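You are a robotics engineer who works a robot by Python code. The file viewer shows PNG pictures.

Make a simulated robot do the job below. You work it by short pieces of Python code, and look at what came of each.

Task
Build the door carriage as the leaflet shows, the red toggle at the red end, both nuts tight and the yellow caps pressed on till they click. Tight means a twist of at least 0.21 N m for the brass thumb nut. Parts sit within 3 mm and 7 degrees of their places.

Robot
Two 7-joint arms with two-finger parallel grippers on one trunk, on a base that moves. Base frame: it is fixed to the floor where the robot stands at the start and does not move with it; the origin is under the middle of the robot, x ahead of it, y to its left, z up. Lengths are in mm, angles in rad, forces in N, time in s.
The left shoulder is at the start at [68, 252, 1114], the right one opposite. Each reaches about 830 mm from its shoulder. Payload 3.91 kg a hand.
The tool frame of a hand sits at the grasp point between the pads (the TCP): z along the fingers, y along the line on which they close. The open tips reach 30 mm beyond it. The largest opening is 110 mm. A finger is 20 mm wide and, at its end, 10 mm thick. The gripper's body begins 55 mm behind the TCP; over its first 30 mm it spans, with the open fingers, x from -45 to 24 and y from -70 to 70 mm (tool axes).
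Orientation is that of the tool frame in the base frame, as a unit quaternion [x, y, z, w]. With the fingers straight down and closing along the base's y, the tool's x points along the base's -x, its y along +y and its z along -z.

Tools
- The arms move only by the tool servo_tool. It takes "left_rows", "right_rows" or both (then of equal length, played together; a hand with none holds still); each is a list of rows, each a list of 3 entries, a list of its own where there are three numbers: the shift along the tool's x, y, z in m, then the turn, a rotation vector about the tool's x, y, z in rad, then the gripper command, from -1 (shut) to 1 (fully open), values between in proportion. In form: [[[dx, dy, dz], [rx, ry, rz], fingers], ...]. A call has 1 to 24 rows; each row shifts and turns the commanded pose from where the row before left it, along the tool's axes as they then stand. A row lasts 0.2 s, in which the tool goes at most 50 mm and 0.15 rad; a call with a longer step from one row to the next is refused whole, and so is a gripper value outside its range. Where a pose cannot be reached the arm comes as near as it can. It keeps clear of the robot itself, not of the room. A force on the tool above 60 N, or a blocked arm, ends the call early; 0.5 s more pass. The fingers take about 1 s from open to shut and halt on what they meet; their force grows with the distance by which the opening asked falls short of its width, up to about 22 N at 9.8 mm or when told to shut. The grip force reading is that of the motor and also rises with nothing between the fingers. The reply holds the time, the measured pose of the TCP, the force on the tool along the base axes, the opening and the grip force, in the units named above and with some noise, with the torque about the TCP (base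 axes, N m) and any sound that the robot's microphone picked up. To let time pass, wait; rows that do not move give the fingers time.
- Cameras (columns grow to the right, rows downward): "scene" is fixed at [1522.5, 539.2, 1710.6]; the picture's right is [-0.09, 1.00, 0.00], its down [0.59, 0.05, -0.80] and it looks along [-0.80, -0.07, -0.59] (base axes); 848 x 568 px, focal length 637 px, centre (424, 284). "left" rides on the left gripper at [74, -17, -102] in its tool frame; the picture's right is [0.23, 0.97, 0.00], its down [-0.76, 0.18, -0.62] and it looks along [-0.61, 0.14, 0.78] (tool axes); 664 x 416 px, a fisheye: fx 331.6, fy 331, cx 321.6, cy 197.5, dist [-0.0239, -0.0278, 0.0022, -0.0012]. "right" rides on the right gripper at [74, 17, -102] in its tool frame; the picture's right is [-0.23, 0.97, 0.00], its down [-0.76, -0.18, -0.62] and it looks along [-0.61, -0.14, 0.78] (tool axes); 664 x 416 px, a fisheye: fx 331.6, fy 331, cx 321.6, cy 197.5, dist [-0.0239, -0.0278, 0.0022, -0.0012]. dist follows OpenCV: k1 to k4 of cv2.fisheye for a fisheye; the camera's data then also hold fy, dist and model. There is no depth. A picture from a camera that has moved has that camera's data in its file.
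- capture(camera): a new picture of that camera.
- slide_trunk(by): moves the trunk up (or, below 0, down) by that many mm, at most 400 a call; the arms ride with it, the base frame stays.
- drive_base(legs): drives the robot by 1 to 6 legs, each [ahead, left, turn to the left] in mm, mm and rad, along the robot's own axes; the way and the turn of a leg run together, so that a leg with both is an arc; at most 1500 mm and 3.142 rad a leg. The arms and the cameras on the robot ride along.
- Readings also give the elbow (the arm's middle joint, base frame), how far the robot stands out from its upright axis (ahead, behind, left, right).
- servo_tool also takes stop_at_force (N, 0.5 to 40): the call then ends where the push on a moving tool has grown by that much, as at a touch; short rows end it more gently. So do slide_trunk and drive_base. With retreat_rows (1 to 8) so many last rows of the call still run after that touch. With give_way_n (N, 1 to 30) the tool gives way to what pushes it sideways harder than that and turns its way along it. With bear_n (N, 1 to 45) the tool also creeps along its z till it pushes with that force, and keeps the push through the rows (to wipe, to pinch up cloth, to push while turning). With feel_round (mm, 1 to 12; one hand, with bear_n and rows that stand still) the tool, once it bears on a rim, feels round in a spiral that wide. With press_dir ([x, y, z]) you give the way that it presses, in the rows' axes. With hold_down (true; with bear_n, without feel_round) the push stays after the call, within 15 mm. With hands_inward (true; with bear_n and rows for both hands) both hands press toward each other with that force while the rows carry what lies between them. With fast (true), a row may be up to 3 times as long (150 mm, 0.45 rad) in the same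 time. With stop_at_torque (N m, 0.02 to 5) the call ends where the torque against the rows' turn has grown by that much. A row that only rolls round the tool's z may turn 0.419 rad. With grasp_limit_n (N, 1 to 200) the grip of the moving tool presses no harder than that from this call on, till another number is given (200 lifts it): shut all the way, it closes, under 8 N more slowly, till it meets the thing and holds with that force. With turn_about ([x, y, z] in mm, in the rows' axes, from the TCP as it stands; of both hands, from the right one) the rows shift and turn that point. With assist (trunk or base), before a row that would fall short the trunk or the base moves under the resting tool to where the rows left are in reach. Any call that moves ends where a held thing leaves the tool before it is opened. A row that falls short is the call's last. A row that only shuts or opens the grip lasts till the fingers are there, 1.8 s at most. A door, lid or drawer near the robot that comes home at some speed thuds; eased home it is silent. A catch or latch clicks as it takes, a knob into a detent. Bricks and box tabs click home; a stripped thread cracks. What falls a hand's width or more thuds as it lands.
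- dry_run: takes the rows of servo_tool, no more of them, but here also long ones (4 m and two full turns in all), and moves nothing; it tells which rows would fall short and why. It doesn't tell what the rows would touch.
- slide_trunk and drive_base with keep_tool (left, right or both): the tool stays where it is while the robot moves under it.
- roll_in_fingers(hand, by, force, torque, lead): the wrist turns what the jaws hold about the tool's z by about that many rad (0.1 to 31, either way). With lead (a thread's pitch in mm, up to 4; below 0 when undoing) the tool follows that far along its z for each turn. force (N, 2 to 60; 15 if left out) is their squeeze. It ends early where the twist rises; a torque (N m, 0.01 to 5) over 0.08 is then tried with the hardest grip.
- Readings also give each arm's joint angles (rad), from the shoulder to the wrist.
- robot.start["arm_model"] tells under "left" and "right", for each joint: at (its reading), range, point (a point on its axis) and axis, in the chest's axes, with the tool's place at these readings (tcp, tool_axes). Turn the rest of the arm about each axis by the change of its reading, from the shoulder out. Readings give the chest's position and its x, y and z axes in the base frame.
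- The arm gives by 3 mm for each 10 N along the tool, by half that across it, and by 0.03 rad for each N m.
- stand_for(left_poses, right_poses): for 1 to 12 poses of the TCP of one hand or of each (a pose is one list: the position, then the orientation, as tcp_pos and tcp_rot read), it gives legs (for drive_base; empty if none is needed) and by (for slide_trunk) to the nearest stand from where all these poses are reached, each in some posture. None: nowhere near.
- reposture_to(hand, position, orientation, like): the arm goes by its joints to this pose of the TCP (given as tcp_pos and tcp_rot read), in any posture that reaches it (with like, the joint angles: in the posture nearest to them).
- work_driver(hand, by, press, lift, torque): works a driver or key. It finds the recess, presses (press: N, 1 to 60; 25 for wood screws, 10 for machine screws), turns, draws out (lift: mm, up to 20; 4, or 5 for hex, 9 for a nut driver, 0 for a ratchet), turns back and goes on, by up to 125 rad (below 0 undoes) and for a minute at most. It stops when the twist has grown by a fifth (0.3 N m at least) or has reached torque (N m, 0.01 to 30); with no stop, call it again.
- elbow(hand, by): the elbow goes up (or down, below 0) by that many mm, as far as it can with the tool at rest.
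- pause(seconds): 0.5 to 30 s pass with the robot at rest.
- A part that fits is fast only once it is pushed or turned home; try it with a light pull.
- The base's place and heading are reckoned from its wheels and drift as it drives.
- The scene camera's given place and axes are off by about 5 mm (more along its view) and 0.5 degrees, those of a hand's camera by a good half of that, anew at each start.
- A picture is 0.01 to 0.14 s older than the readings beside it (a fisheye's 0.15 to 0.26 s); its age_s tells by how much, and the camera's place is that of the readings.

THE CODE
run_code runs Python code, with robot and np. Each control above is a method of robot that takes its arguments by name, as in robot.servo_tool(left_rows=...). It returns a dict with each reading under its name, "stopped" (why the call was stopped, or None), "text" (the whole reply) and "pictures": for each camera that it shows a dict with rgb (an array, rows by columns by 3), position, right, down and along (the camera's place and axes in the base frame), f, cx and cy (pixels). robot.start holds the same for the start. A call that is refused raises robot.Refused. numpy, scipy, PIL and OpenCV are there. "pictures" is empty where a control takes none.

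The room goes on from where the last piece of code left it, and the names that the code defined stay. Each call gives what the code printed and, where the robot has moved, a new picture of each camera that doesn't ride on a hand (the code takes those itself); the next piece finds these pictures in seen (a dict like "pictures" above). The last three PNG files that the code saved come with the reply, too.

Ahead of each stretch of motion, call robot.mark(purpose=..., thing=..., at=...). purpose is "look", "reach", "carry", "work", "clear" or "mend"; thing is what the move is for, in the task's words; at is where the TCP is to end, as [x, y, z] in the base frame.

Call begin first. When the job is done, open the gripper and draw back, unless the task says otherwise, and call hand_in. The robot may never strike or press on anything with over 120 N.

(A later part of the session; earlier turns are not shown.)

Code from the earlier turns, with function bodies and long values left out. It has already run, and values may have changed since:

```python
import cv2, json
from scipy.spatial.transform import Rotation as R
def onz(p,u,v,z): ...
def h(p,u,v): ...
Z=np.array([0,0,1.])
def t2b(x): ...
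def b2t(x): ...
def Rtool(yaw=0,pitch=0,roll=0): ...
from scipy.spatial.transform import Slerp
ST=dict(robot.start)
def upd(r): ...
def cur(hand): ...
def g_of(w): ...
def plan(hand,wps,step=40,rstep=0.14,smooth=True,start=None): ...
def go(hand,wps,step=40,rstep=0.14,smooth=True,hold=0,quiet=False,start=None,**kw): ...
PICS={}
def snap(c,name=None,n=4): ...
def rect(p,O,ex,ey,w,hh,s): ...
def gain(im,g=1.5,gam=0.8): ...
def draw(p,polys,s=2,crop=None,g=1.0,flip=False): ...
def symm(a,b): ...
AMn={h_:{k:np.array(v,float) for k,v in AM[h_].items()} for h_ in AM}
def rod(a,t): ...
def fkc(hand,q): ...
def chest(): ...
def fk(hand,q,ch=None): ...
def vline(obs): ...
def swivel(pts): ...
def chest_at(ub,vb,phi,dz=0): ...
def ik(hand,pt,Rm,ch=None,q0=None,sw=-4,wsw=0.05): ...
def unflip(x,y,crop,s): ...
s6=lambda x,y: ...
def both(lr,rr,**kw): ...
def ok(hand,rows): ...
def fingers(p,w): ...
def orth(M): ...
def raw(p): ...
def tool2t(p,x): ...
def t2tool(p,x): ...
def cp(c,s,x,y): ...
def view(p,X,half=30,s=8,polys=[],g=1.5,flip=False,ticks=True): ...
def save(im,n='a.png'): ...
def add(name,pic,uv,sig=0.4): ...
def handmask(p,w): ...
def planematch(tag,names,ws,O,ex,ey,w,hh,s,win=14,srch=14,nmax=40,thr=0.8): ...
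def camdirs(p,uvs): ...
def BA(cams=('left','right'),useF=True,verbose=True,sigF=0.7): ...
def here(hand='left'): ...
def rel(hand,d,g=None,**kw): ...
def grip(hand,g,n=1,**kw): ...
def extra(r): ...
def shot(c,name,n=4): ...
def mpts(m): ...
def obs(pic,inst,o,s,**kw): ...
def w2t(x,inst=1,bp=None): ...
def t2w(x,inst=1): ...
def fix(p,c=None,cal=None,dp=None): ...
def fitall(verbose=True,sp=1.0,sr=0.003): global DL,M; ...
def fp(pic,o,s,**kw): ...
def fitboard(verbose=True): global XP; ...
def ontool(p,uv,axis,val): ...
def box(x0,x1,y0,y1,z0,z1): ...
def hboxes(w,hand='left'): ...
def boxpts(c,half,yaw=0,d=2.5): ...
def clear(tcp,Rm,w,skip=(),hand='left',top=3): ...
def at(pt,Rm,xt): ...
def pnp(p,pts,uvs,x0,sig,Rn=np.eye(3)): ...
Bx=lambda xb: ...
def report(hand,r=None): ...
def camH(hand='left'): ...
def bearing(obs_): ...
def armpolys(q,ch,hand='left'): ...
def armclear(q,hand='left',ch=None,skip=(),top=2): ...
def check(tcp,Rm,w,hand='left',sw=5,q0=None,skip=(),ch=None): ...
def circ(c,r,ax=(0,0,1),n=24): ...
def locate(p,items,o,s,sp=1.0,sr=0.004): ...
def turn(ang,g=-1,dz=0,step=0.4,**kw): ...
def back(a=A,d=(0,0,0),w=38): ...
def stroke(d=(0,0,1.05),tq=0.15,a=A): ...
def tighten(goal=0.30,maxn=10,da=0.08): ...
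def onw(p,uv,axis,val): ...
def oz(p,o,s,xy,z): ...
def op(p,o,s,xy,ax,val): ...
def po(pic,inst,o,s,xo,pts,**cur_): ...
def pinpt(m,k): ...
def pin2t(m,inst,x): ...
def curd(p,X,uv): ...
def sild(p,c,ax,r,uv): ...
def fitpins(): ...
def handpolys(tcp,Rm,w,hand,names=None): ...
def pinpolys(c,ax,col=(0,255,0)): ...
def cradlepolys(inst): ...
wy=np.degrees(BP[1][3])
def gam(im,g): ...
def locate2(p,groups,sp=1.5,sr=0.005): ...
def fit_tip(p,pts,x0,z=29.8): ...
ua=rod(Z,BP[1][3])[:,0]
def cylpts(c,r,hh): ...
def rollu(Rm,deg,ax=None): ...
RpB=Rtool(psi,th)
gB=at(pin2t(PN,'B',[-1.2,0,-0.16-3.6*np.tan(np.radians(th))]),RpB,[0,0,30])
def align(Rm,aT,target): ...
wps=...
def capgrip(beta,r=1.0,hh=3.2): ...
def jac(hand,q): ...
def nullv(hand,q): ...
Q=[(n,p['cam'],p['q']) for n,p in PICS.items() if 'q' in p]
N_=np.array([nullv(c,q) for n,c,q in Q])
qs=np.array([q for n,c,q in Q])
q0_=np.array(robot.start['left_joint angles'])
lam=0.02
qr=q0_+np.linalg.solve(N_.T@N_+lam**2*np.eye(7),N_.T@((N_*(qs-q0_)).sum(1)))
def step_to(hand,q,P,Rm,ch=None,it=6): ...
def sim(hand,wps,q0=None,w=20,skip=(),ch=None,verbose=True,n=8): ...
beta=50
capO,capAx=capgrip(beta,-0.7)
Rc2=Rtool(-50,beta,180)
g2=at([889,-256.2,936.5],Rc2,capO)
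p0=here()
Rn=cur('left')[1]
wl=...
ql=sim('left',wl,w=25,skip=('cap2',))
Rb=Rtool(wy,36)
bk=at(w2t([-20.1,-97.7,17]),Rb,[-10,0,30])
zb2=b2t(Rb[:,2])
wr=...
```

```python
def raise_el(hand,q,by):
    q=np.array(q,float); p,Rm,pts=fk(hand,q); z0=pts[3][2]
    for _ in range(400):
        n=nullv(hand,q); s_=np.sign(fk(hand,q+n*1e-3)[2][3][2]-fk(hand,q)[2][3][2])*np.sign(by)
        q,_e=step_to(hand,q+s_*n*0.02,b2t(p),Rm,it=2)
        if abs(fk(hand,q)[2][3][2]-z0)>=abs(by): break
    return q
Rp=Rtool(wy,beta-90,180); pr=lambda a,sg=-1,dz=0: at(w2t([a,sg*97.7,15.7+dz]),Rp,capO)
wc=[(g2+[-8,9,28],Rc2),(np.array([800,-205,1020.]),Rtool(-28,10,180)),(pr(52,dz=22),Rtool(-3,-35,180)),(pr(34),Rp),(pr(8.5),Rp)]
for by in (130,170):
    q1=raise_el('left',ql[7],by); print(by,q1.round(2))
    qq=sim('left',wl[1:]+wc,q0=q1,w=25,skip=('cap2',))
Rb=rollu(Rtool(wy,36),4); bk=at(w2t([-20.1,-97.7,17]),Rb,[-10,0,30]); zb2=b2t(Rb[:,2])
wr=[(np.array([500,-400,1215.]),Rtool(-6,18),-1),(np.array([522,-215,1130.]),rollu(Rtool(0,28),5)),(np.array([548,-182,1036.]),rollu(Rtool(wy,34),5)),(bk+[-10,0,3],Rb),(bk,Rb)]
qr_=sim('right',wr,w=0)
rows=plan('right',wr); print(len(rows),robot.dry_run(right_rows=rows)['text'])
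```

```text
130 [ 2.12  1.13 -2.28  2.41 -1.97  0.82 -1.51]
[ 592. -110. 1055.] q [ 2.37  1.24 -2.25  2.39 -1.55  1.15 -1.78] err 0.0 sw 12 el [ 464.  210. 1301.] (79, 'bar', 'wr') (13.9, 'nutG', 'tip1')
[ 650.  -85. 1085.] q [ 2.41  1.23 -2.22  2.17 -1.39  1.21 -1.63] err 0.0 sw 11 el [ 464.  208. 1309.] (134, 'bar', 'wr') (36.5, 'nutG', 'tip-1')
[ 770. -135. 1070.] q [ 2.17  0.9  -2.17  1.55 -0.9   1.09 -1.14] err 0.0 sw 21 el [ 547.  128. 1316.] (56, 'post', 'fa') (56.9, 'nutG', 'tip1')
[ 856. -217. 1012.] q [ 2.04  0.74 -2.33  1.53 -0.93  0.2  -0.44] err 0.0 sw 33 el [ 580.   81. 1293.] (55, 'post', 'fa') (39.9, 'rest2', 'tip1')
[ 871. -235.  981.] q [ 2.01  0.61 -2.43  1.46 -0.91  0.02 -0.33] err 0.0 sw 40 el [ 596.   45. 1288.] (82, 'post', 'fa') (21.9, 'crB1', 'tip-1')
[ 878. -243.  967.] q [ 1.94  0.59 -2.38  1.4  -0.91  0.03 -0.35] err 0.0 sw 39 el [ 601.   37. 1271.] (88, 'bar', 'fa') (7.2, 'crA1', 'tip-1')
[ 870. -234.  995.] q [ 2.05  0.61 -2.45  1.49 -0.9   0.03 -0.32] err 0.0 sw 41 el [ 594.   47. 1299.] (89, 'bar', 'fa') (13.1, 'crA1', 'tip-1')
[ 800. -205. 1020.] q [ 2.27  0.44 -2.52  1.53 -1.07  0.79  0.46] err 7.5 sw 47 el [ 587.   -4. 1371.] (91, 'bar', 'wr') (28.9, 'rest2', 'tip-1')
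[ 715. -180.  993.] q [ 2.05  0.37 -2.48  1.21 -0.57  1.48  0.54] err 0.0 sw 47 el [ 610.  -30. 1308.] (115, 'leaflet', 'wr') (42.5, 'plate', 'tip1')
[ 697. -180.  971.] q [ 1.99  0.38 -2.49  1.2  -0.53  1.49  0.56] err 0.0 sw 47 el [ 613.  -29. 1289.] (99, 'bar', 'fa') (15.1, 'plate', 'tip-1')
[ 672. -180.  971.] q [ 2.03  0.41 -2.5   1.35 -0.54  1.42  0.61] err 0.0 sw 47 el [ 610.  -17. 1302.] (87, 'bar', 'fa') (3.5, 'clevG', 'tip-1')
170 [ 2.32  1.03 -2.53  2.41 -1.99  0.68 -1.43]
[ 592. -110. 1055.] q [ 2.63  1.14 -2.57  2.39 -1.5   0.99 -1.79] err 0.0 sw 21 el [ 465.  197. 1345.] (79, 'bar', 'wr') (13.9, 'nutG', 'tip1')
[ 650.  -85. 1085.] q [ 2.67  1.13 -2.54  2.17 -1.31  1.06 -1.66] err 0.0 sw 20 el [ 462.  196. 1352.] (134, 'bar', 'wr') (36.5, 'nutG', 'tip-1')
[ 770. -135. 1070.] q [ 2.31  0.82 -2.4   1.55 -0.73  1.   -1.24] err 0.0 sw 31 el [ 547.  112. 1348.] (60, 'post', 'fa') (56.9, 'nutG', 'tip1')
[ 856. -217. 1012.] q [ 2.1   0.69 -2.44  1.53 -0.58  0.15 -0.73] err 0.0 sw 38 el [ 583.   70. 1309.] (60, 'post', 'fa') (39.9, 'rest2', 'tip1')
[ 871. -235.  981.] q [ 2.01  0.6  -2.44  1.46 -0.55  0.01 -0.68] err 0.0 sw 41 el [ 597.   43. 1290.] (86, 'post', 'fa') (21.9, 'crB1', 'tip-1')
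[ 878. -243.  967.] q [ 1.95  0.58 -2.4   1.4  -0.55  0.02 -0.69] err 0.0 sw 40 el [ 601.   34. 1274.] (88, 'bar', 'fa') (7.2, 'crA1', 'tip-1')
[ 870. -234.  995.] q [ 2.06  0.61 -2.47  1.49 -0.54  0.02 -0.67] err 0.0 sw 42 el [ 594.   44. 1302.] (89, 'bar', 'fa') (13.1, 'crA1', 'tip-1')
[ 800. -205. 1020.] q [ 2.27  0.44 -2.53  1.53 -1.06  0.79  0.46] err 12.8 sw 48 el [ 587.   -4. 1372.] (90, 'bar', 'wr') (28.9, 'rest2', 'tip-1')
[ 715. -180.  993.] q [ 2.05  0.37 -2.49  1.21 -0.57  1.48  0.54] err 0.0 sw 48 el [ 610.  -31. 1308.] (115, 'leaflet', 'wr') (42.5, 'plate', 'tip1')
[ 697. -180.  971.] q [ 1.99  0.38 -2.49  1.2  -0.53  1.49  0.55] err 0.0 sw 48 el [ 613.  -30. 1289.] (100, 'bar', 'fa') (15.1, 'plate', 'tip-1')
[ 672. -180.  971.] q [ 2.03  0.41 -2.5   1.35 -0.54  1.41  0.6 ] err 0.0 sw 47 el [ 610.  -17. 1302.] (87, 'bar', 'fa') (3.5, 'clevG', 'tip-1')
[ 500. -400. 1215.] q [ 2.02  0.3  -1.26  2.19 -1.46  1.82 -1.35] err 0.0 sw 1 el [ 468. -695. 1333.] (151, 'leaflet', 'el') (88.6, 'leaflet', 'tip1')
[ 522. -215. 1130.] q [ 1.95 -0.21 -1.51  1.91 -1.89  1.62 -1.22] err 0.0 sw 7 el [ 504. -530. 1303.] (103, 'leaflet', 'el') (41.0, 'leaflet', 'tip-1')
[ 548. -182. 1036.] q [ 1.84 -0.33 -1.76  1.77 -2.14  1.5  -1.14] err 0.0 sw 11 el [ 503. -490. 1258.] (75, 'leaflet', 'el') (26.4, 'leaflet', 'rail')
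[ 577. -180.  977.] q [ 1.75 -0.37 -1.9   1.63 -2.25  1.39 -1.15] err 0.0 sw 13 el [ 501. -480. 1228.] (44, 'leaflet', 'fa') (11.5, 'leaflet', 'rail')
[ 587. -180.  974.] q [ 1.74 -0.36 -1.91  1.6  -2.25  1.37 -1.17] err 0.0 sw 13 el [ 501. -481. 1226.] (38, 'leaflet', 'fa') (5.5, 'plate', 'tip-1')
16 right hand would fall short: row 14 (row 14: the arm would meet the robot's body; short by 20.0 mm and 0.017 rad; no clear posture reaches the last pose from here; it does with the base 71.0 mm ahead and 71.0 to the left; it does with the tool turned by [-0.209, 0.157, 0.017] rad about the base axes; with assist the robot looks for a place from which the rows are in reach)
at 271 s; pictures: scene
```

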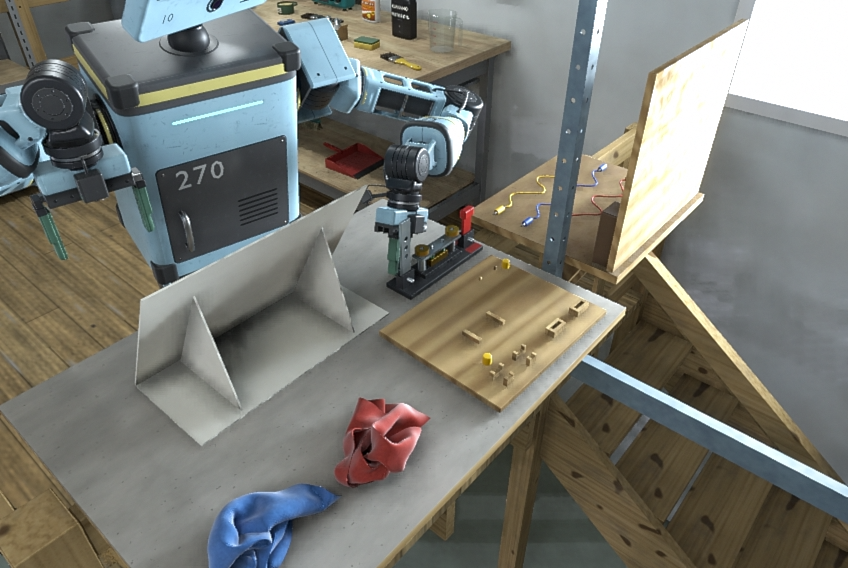

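```python
for by in (50,70):
    q1=raise_el('left',ql[7],by); print(by,q1.round(2))
    qq=sim('left',wl[1:]+wc,q0=q1,w=25,skip=('cap2',))
rows=plan('left',wl[:-1]); print(len(rows))
# cap size and place from the two last board pictures
ims=[]
def cappolys(o,ax,col=(255,0,0),r=8,L=16):
    o=np.asarray(o,float); ax=np.asarray(ax,float); return [(circ(o,r,ax),col),(circ(o+ax*L,r,ax),col)]
for n in ['P0','Q0','N14']:
    ims.append(view(PICS[n],[889,-256.2,945],(28,28),8,cappolys([889,-256.2,936.5],Z),g=1.0))
save(np.hstack(ims),'a.png')
```

```text
50 [ 1.43  1.23 -1.51  2.41 -1.97  1.08 -1.65]
[ 592. -110. 1055.] q [ 1.62  1.31 -1.42  2.39 -1.62  1.38 -1.78] err 0.0 sw -2 el [ 463.  216. 1231.] (79, 'bar', 'wr') (13.9, 'nutG', 'tip1')
[ 650.  -85. 1085.] q [ 1.67  1.29 -1.37  2.17 -1.51  1.45 -1.6 ] err 0.0 sw -4 el [ 469.  212. 1238.] (134, 'bar', 'wr') (36.5, 'nutG', 'tip-1')
[ 770. -135. 1070.] q [ 1.64  0.97 -1.38  1.55 -1.29  1.4  -0.98] err 0.0 sw -6 el [ 546.  140. 1221.] (52, 'post', 'fa') (56.9, 'nutG', 'tip1')
[ 856. -217. 1012.] q [ 1.46  0.87 -1.42  1.53 -1.66  0.64 -0.14] err 0.0 sw -4 el [ 557.  114. 1175.] (52, 'post', 'fa') (39.9, 'rest2', 'tip1')
[ 871. -235.  981.] q [ 1.41  0.79 -1.45  1.46 -1.84  0.54  0.04] err 0.0 sw -3 el [ 565.   93. 1158.] (49, 'togH', 'fa') (21.9, 'crB1', 'tip-1')
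[ 878. -243.  967.] q [ 1.4   0.75 -1.45  1.4  -1.82  0.52  0.01] err 0.0 sw -4 el [ 569.   81. 1151.] (41, 'togH', 'fa') (7.2, 'crA1', 'tip-1')
[ 870. -234.  995.] q [ 1.43  0.8  -1.44  1.49 -1.83  0.56  0.05] err 0.0 sw -4 el [ 565.   97. 1164.] (43, 'togH', 'fa') (13.1, 'crA1', 'tip-1')
[ 800. -205. 1020.] q [ 1.68  0.7  -1.54  1.53 -1.74  1.39  0.57] err 0.0 sw -2 el [ 592.   62. 1219.] (69, 'togH', 'fa') (28.9, 'rest2', 'tip-1')
[ 715. -180.  993.] q [ 1.59  0.57 -1.55  1.21 -1.24  1.86  0.84] err 0.0 sw -1 el [ 602.   24. 1192.] (93, 'bar', 'fa') (42.5, 'plate', 'tip1')
[ 697. -180.  971.] q [ 1.54  0.58 -1.56  1.2  -1.19  1.86  0.87] err 0.0 sw -1 el [ 598.   25. 1176.] (81, 'bar', 'fa') (15.1, 'plate', 'tip-1')
[ 672. -180.  971.] q [ 1.52  0.64 -1.56  1.35 -1.18  1.82  0.95] err 0.0 sw -1 el [ 592.   45. 1174.] (70, 'bar', 'fa') (3.5, 'clevG', 'tip-1')
70 [ 1.63  1.22 -1.72  2.41 -1.97  1.02 -1.62]
[ 592. -110. 1055.] q [ 1.82  1.31 -1.64  2.39 -1.61  1.33 -1.78] err 0.0 sw 1 el [ 464.  216. 1248.] (79, 'bar', 'wr') (13.9, 'nutG', 'tip1')
[ 650.  -85. 1085.] q [ 1.87  1.29 -1.6   2.17 -1.48  1.39 -1.6 ] err 0.0 sw -1 el [ 468.  213. 1255.] (134, 'bar', 'wr') (36.5, 'nutG', 'tip-1')
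[ 770. -135. 1070.] q [ 1.79  0.97 -1.6   1.55 -1.2   1.31 -1.01] err 0.0 sw 1 el [ 546.  141. 1247.] (52, 'post', 'fa') (56.9, 'nutG', 'tip1')
[ 856. -217. 1012.] q [ 1.64  0.87 -1.69  1.53 -1.55  0.51 -0.13] err 0.0 sw 6 el [ 564.  113. 1209.] (52, 'post', 'fa') (39.9, 'rest2', 'tip1')
[ 871. -235.  981.] q [ 1.59  0.79 -1.73  1.46 -1.75  0.41  0.1 ] err 0.0 sw 8 el [ 575.   91. 1194.] (70, 'togH', 'fa') (21.9, 'crB1', 'tip-1')
[ 878. -243.  967.] q [ 1.57  0.75 -1.73  1.4  -1.73  0.39  0.07] err 0.0 sw 8 el [ 580.   78. 1186.] (63, 'togH', 'fa') (7.2, 'crA1', 'tip-1')
[ 870. -234.  995.] q [ 1.62  0.8  -1.72  1.49 -1.75  0.43  0.11] err 0.0 sw 7 el [ 574.   95. 1201.] (65, 'togH', 'fa') (13.1, 'crA1', 'tip-1')
[ 800. -205. 1020.] q [ 1.86  0.68 -1.81  1.53 -1.59  1.24  0.58] err 0.0 sw 11 el [ 594.   58. 1261.] (88, 'post', 'fa') (28.9, 'rest2', 'tip-1')
[ 715. -180.  993.] q [ 1.74  0.56 -1.83  1.21 -1.06  1.74  0.78] err 0.0 sw 12 el [ 607.   19. 1227.] (102, 'bar', 'fa') (42.5, 'plate', 'tip1')
[ 697. -180.  971.] q [ 1.69  0.56 -1.83  1.2  -1.02  1.74  0.81] err 0.0 sw 13 el [ 605.   20. 1211.] (88, 'bar', 'fa') (15.1, 'plate', 'tip-1')
[ 672. -180.  971.] q [ 1.69  0.62 -1.84  1.35 -1.02  1.69  0.88] err 0.0 sw 12 el [ 600.   39. 1213.] (76, 'bar', 'fa') (3.5, 'clevG', 'tip-1')
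20
crop origin (335, 55) s 8
crop origin (206, 32) s 8
crop origin (170, 138) s 8
at 271 s; pictures: a.png
```

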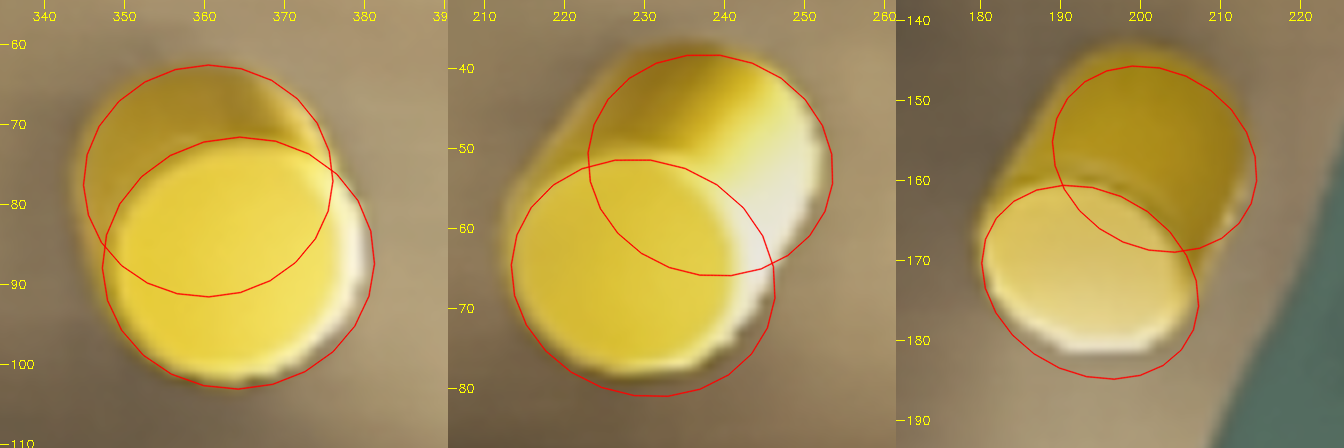

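```python
C2=np.array([888.5,-257.0,936.5]); g2=at(C2,Rc2,capO)
p0=here(); Rn=cur('left')[1]
robot.mark(purpose='clear',thing='steel pin',at=list(t2b(p0+[-18,4,14])))
grip('left',g_of(24))
go('left',[(p0+[-18,4,14],Rn)],step=25)
robot.mark(purpose='reach',thing='yellow cap',at=list(t2b(g2)))
r=upd(robot.elbow(hand='left',by=55)); extra(r); report('left'); print(ST['left_joint angles'])
wl=[(np.array([590,-112,1058.]),rollu(Rtool(3,5),-12)),(np.array([650,-85,1085.]),rollu(Rtool(25,5),-14)),(np.array([770,-135,1070.]),Rtool(-100,25,180)),(g2+[-22,26,45],Rtool(-55,48,180)),(g2+[-9,11,17],Rc2)]
qq=sim('left',wl,w=24)
rows=plan('left',wl); t=robot.dry_run(left_rows=rows)['text']; print(t)
if 'every row' in t:
    r=go('left',wl,hold=2)
    print(ST['left_joint angles'],armclear(ST['left_joint angles']))
    p=shot('left','C0')
    a=view(p,C2+[0,0,8],(55,55),6,g=1.0); b=view(p,C2+[0,0,8],(55,55),6,cappolys(C2,Z)+cradlepolys('A')+fingers(p,p['w']+2),g=1.0)
    save(np.hstack([a,b]),'a.png'); save(draw(p,cradlepolys('A')+cradlepolys('B'),2),'b.png')
```

```text
left tcp [ 606.3 -169.   980.5] z [ 0.181 -0.369 -0.912] y [-0.009  0.926 -0.377] F [-0.2  1.1  0.3] M [ 0.02  0.01 -0.02] w 23.8 gf 0.1 t 271.6
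left tcp [ 585.6 -165.4  994.7] z [ 0.181 -0.369 -0.912] y [-0.009  0.926 -0.377] F [-0.6  0.5  0.1] M [ 0.01 -0.02  0.01] w 23.8 gf 0.0 t 272.3
left tcp [ 586.1 -165.4  995.2] z [ 0.184 -0.368 -0.911] y [-0.011  0.926 -0.376] F [ 0.2  0.1 -0.3] M [0.01 0.02 0.  ] w 23.8 gf 0.1 t 273.7
[1.454, 1.234, -1.524, 2.429, -1.974, 1.084, -1.634]
[ 590. -112. 1058.] q [ 1.64  1.3  -1.43  2.4  -1.61  1.39 -1.77] err 0.0 sw -2 el [ 465.  215. 1233.] (83, 'bar', 'wr') (17.3, 'nutG', 'tip1')
[ 650.  -85. 1085.] q [ 1.69  1.29 -1.39  2.17 -1.51  1.45 -1.6 ] err 0.0 sw -4 el [ 469.  212. 1240.] (136, 'bar', 'wr') (38.1, 'bar', 'tip-1')
[ 770. -135. 1070.] q [ 1.65  0.97 -1.4   1.55 -1.28  1.39 -0.98] err 0.0 sw -6 el [ 546.  140. 1223.] (52, 'post', 'fa') (56.9, 'nutG', 'tip1')
[ 855. -218. 1012.] q [ 1.47  0.87 -1.45  1.53 -1.66  0.63 -0.13] err 0.0 sw -3 el [ 558.  114. 1178.] (52, 'post', 'fa') (40.0, 'rest2', 'tip1')
[ 868. -233.  984.] q [ 1.43  0.8  -1.47  1.48 -1.84  0.53  0.05] err 0.0 sw -3 el [ 564.   97. 1163.] (52, 'togH', 'fa') (11.7, 'cap2', 'tip-1')
every row is in reach
left tcp [ 869.9 -231.8  982.8] z [ 0.486 -0.591 -0.643] y [-0.772 -0.635 -0.   ] F [ 0.1 -0.8  0.4] M [ 0.03 -0.02  0.02] w 23.8 gf 0.1 t 278.2
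[1.422, 0.801, -1.454, 1.471, -1.817, 0.541, 0.021] [(50, 'togH', 'fa'), (54, 'togH', 'fa')]
C0 camH-read [-1.37  1.1  -1.56] fk-read [-0.23  0.44 -0.48]
crop origin (266, 86) s 6
crop origin (266, 86) s 6
at 278 s; pictures: scene, a.png, b.png
```

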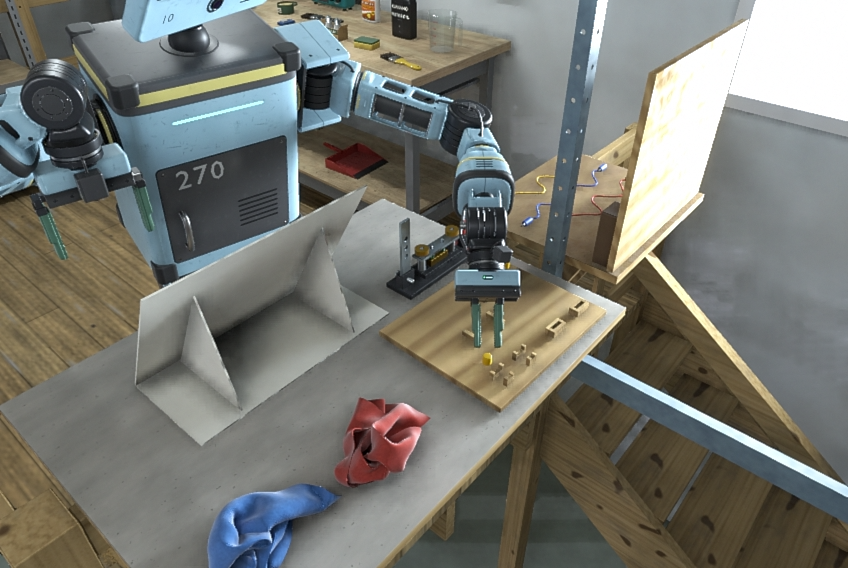

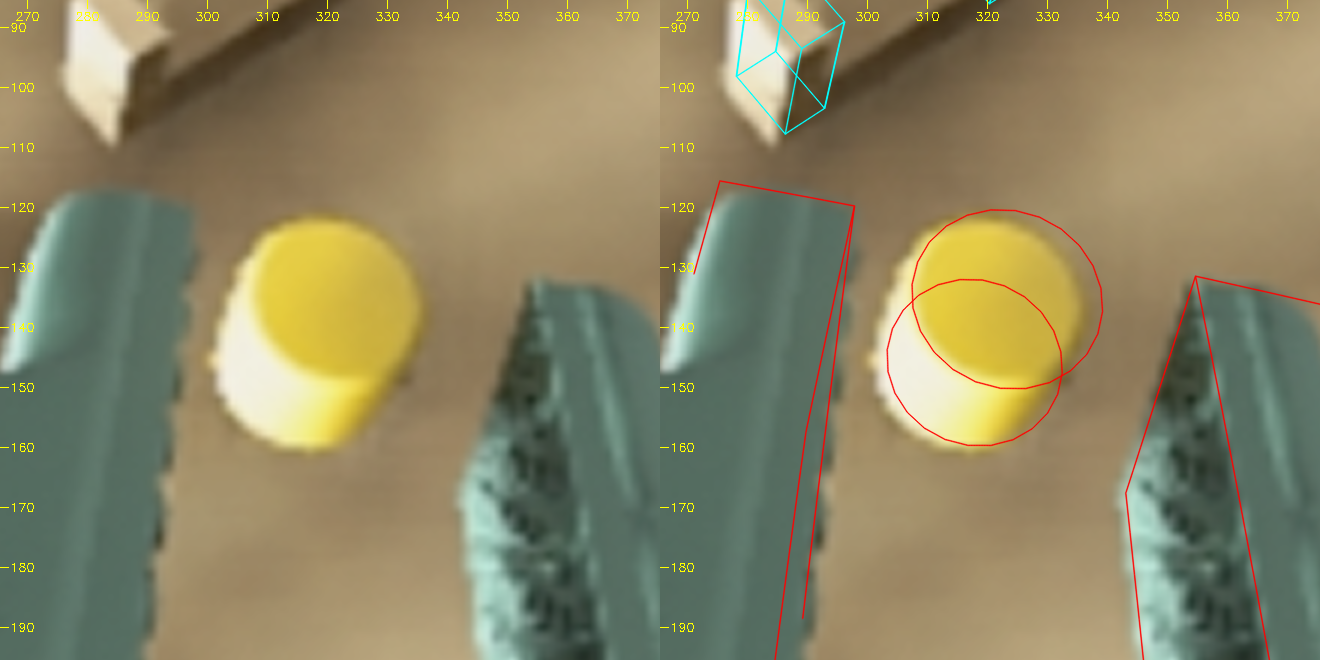

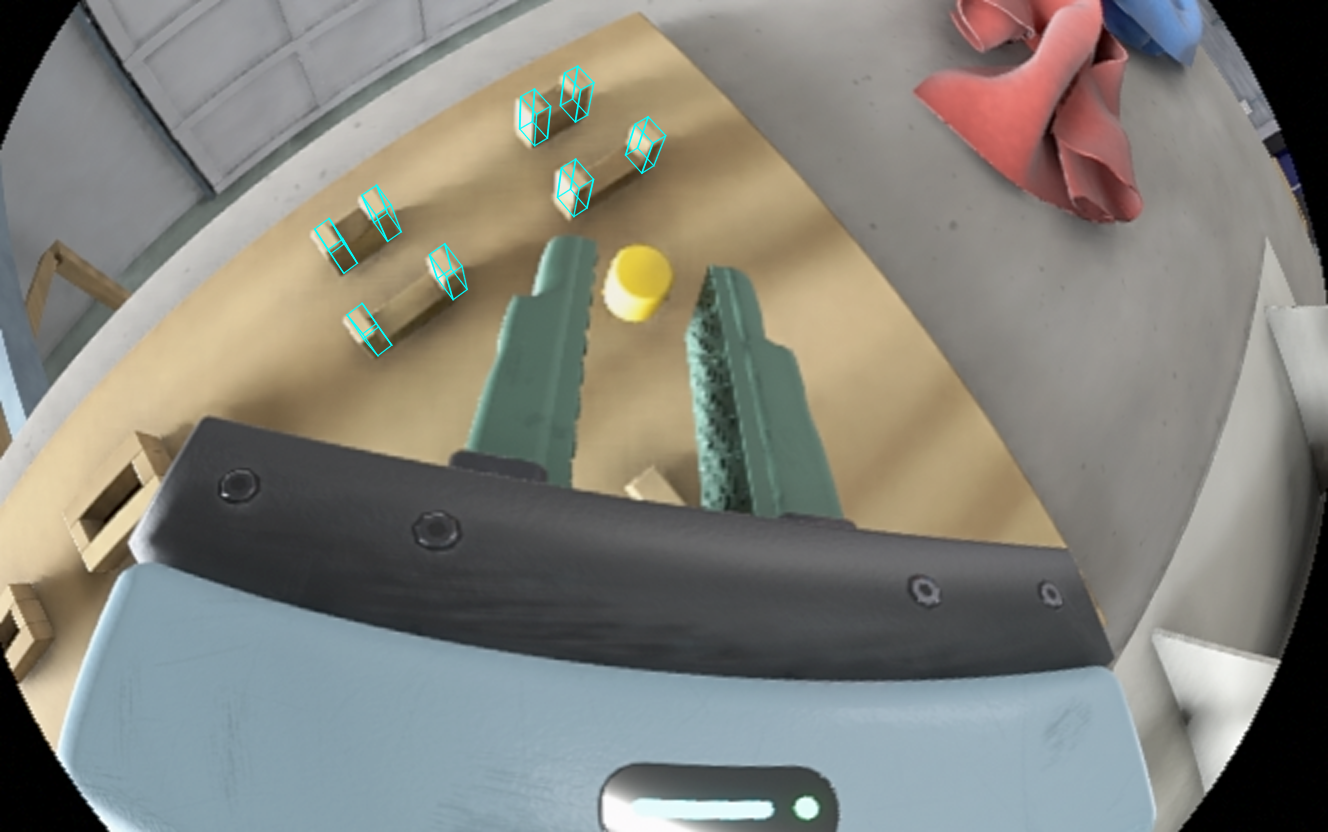

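```python
ct=b2t(onz(p,*cp((266,86),6,336,300),952.5)); off=here()-b2t(p['H'][0]); print(ct,off)
C2m=np.array([ct[0],ct[1],936.5]); g2=at(C2m,Rc2,capO)
r=go('left',[(g2+[-3,3.5,6],Rc2),(g2+[0,0,0.3],Rc2)],step=10,smooth=False,stop_at_force=3,hold=1)
p=shot('left','C1'); print(g2,b2t(p['H'][0]))
cpl=lambda p,o=None,col=(255,0,0): cappolys(tool2t(p,capO if o is None else o),b2t(p['H'][1]@capAx),col)
a=view(p,C2+[0,0,8],(55,55),6,g=1.0); b=view(p,C2+[0,0,8],(55,55),6,cpl(p)+cradlepolys('A'),g=1.0)
save(np.hstack([a,b]),'a.png')
S=shot('scene','S10',8)
save(np.hstack([view(S,C2+[0,0,10],(25,25),12,g=1.1),view(S,C2+[0,0,10],(25,25),12,fingers(p,26)+cappolys(C2,Z,(0,0,255)),g=1.1)]),'b.png')
```

```text
[ 888.913 -256.076  952.5  ] [ 0.685 -0.549  0.782]
left tcp [ 876.5 -242.4  966.9] z [ 0.499 -0.583 -0.641] y [-0.759 -0.651  0.   ] F [-0.5 -0.5 -0.3] M [-0.02  0.01 -0.02] w 23.8 gf 0.0 t 279.4
C1 camH-read [-0.57  0.03 -2.19] fk-read [ 0.4  -0.79  0.07]
[ 877.823 -242.859  966.644] [ 876.163 -242.387  965.805]
crop origin (265, 99) s 6
crop origin (265, 99) s 6
crop origin (462, 333) s 12
crop origin (462, 333) s 12
at 279 s; pictures: scene, a.png, b.png
```

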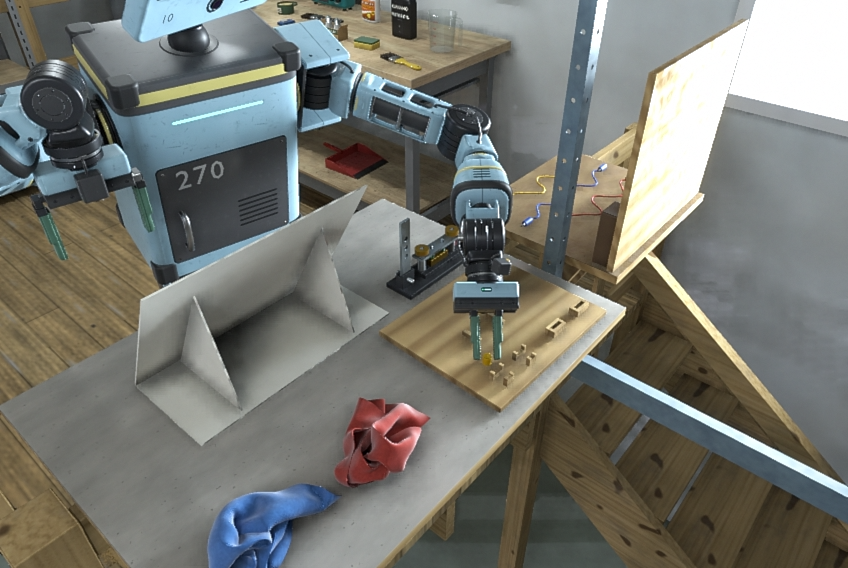

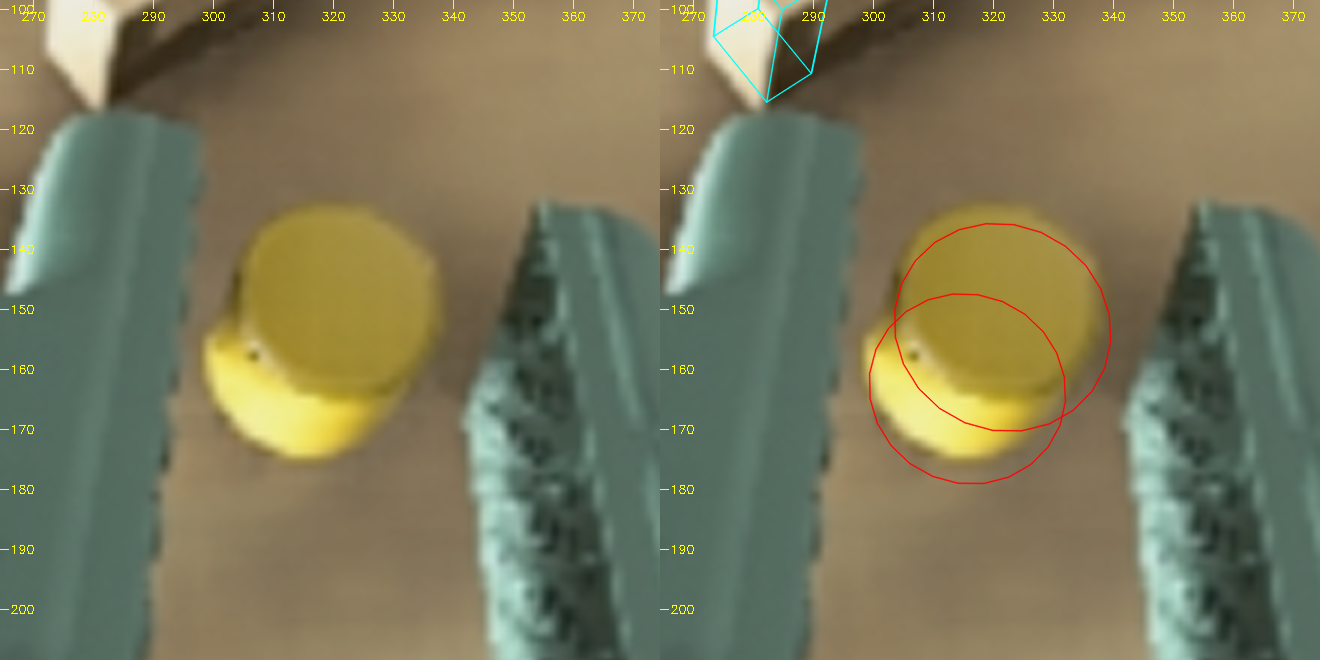

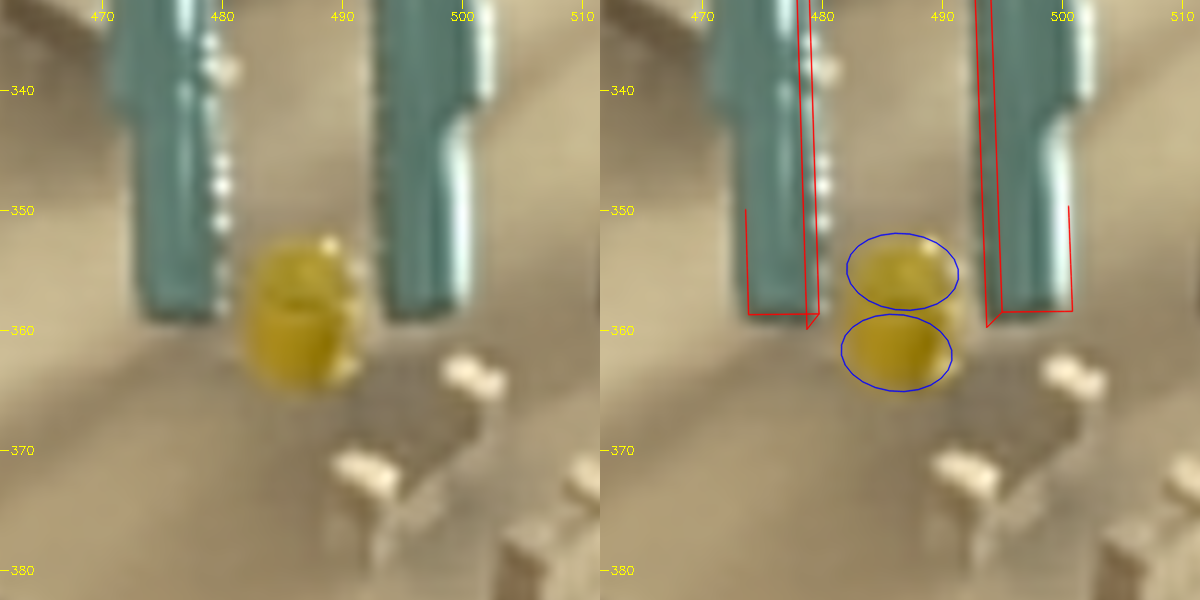

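```python
p0=here()
r=go('left',[(p0+np.array([0.643,-0.766,0])*2.3+np.array([0.76,0.65,0])*0.6,Rc2,g_of(20))])
grip('left',-1)
p=shot('left','C2',8); print(b2t(p['H'][0]))
a=view(p,tool2t(p,capO),(45,45),7,g=1.0); b=view(p,tool2t(p,capO),(45,45),7,cpl(p),g=1.0)
save(np.hstack([a,b]),'a.png')
rows=plan('right',wr); print(len(rows),robot.dry_run(right_rows=rows)['text'])
```

```text
left tcp [ 877.7 -244.6  968. ] z [ 0.493 -0.588 -0.641] y [-0.766 -0.642 -0.   ] F [ 0.2 -0.7  0. ] M [ 0.02 -0.01  0.  ] w 19.7 gf 0.1 t 280.2
left tcp [ 878.  -244.5  967.7] z [ 0.494 -0.587 -0.641] y [-0.765 -0.644  0.001] F [-0.5  0.2  0.2] M [ 0.05 -0.    0.  ] w 14.9 gf 22.0 t 280.8
C2 camH-read [-0.64 -0.23 -2.86] fk-read [1.82 0.54 0.61]
[ 877.638 -244.637  966.27 ]
crop origin (271, 118) s 7
crop origin (271, 118) s 7
16 right hand would fall short: row 14 (row 14: the arm would meet the robot's body; short by 18.0 mm and 0.017 rad; another posture of the arm reaches the last pose; with assist the robot looks for a place from which the rows are in reach)
at 281 s; pictures: scene, a.png
```

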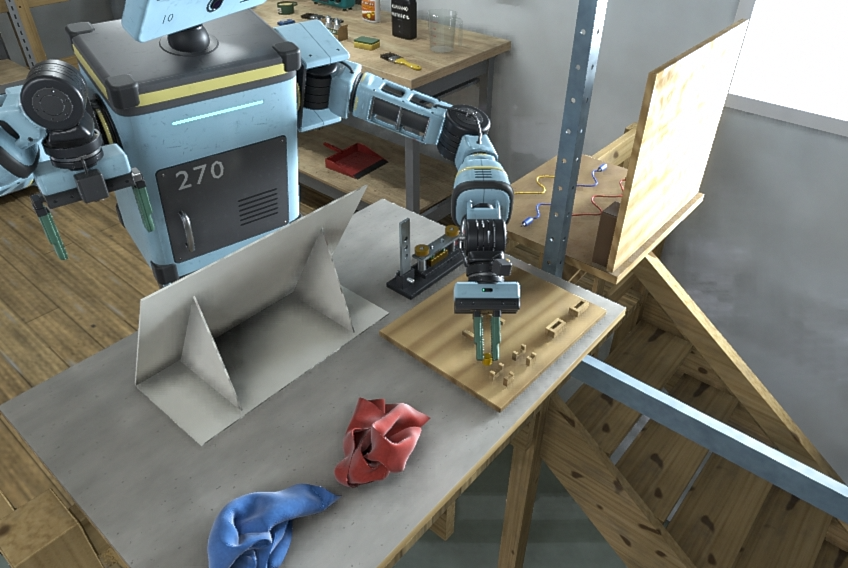

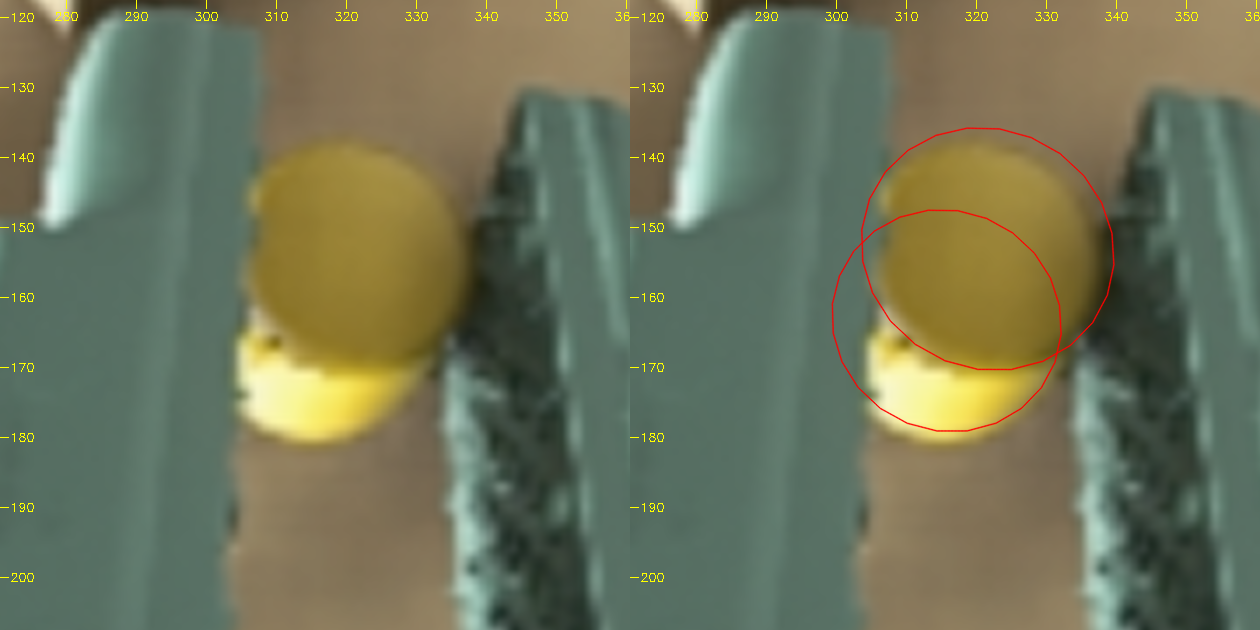

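```python
def backpose(pt,rl,spin,sg=-1,hgt=17.5):
    Rb=rollu(Rtool(wy,pt,spin),rl)
    cs=np.array([[x,y,30] for x in (-10,10) for y in (-6,6)],float); us=np.array([b2t(Rb@c)@ua for c in cs]); lead=cs[us>us.max()-1.0].mean(0)
    return at(w2t([-20.1,sg*97.7,hgt]),Rb,lead),Rb
for pt,rl,spin in [(36,10,0),(28,8,0),(22,6,0),(36,14,30),(30,12,45),(32,12,90),(25,10,90),(32,12,-45),(45,14,0)]:
    bk,Rb=backpose(pt,rl,spin); zb2=b2t(Rb[:,2])
    Rmid=Slerp([0,1],R.from_matrix([cur('right')[1],Rb]))(0.55).as_matrix()
    wr=[(np.array([500,-400,1215.]),Rmid,-1),(np.array([530,-215,1125.]),Rb),(np.array([555,-186,1036.]),Rb),(bk+[-10,0,3],Rb),(bk+[4,0,0],Rb)]
    q=sim('right',wr,verbose=False,n=5)[-1]
    rows=plan('right',wr); print((pt,rl,spin),q.round(2),armclear(q,'right',top=1),clear(bk,Rb,0,('plate','clevG'),'right',2),clear(bk+[-10,0,3],Rb,0,('plate','clevG'),'right',1),robot.dry_run(right_rows=rows[:24])['text'][:150])
```

```text
(36, 10, 0) [ 1.71 -0.3  -1.89  1.65 -2.33  1.32 -1.12] [(32, 'leaflet', 'fa')] [(3.1, 'leaflet', 'blue'), (9.2, 'leaflet', 'rail')] [(5.0, 'leaflet', 'blue')] every row is in reach
(28, 8, 0) [ 1.7  -0.29 -1.82  1.58 -2.16  1.3  -1.29] [(23, 'leaflet', 'fa')] [(4.9, 'leaflet', 'blue'), (10.2, 'leaflet', 'rail')] [(6.2, 'leaflet', 'blue')] every row is in reach
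(22, 6, 0) [ 1.7  -0.3  -1.78  1.51 -2.03  1.31 -1.42] [(15, 'leaflet', 'fa')] [(9.2, 'leaflet', 'blue'), (12.7, 'leaflet', 'rail')] [(8.5, 'leaflet', 'blue')] every row is in reach
(36, 14, 30) [ 1.69 -0.26 -1.89  1.69 -2.38  1.28 -0.55] [(30, 'leaflet', 'fa')] [(-1.5, 'leaflet', 'blue'), (9.4, 'leaflet', 'rail')] [(0.3, 'leaflet', 'blue')] every row is in reach
(30, 12, 45) [ 1.71 -0.27 -1.84  1.63 -2.23  1.25 -0.42] [(26, 'leaflet', 'fa')] [(5.9, 'leaflet', 'blue'), (9.5, 'leaflet', 'rail')] [(8.0, 'leaflet', 'blue')] every row is in reach
(32, 12, 90) [ 1.73 -0.27 -1.87  1.64 -2.25  1.24  0.41] [(27, 'leaflet', 'fa')] [(11.9, 'leaflet', 'cbox'), (12.2, 'leaflet', 'wrist')] [(10.2, 'leaflet', 'cbox')] every row is in reach
(25, 10, 90) [ 1.75 -0.27 -1.84  1.57 -2.07  1.21  0.26] [(19, 'leaflet', 'fa')] [(5.8, 'bar', 'rail'), (13.4, 'bar', 'tip1')] [(12.8, 'leaflet', 'cbox')] every row is in reach
(32, 12, -45) [ 1.68 -0.25 -1.84  1.66 -2.3   1.29 -1.97] [(26, 'leaflet', 'fa')] [(-4.3, 'leaflet', 'blue'), (13.3, 'leaflet', 'wrist')] [(-3.2, 'leaflet', 'blue')] every row is in reach
(45, 14, 0) [ 1.71 -0.32 -1.97  1.71 -2.52  1.35 -0.92] [(37, 'leaflet', 'fa')] [(1.0, 'leaflet', 'blue'), (10.0, 'leaflet', 'rail')] [(1.9, 'leaflet', 'blue')] every row is in reach
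at 281 s; pictures: scene
```

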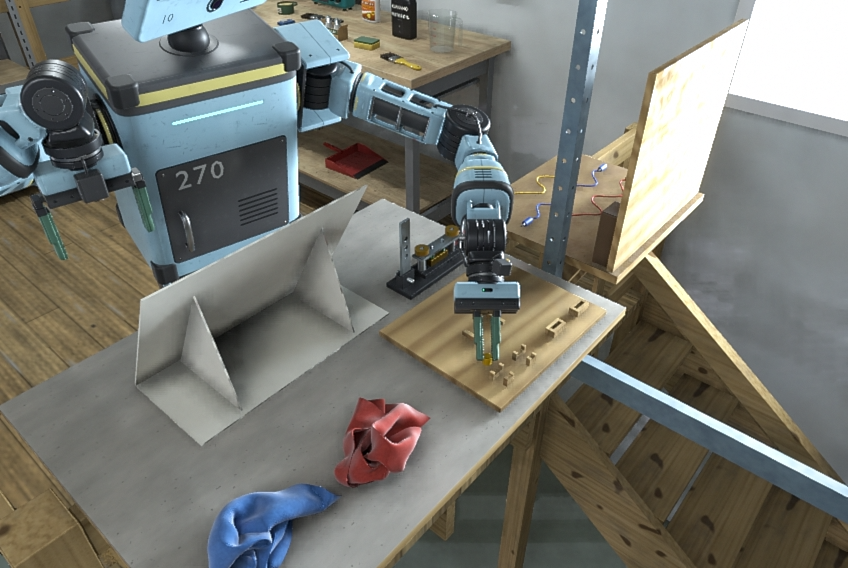

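```python
for n in ['lf0','L0','B0','R0','B1','B2','B5','W0','L0b']: p=PICS[n]; print(n,p.get('cam'),b2t(p['position']).round(),b2t(p['along']).round(2))
legs=[(box(360,410,-10,40,0,890),(255,0,0)),([[345,52,927],[345,-830,927]],(0,255,0))]
save(np.vstack([draw(PICS['lf0'],[],2,g=1.3),draw(PICS['L0'],[],2,g=1.3)]),'a.png')
pr_=shot('right','RR0')
save(np.vstack([draw(PICS['R0'],[],2,g=1.3),draw(pr_,[],2,g=1.3)]),'b.png')
save(cv2.resize(robot.start['pictures']['scene']['rgb'],None,fx=1.7,fy=1.7),'c.png')
print(robot.start['text'][-900:])
```

```text
lf0 right [ 242. -453. 1216.] [ 0.95 -0.07 -0.3 ]
L0 left [ 362. -189. 1250.] [ 0.47 -0.41 -0.78]
B0 left [ 418. -588. 1158.] [-0.14  0.4  -0.91]
R0 right [ 118. -398. 1226.] [ 0.24 -0.58 -0.78]
B1 left [ 421. -615. 1096.] [-0.14  0.42 -0.9 ]
B2 left [ 424. -614. 1084.] [-0.15  0.41 -0.9 ]
B5 left [ 644. -114. 1096.] [-0.14  0.42 -0.9 ]
W0 left [ 657. -150. 1146.] [-0.14  0.61 -0.78]
L0b left [ 365. -190. 1250.] [ 0.46 -0.42 -0.78]
RR0 camH-read [ 1.05 -1.23  0.58] fk-read [1.34 0.26 0.98]
time_s: 0.0
left_tcp_pos: [436.2, 203.9, 1148.9]
left_tcp_rot: [-0.001, 1.0, -0.001, 0.0]
left_force: [0.4, -0.4, 0.4]
left_moment: [-0.03, 0.03, 0.01]
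left_width: 110.0
left_grip_force: 0.0
left_joint angles: [2.403, 0.747, -1.292, 1.855, -1.168, 1.967, -1.916]
left_elbow: [314.7, 455.7, 1207.9]
right_tcp_pos: [467.4, -148.9, 1125.6]
right_tcp_rot: [0.001, 1.0, 0.0, 0.0]
right_force: [-0.1, -0.4, 0.8]
right_moment: [-0.01, 0.01, 0.01]
right_width: 110.2
right_grip_force: 0.1
right_joint angles: [2.379, 0.588, -1.363, 1.738, -1.239, 1.89, -1.909]
right_elbow: [346.8, -414.0, 1208.5]
trunk travel left (down, up): [-379.0, 136.0]
robot x, y, heading: [3.1, -1.9, -0.001]
stands out: [516.0, 298.0, 530.0, 482.0]
chest position: [50.5, -1.1, 1124.4]
chest axes: [[0.8774, 0.0, -0.4797], [0.0, 1.0, 0.0], [0.4797, 0.0, 0.8774]]
at 281 s; pictures: a.png, b.png, c.png
```

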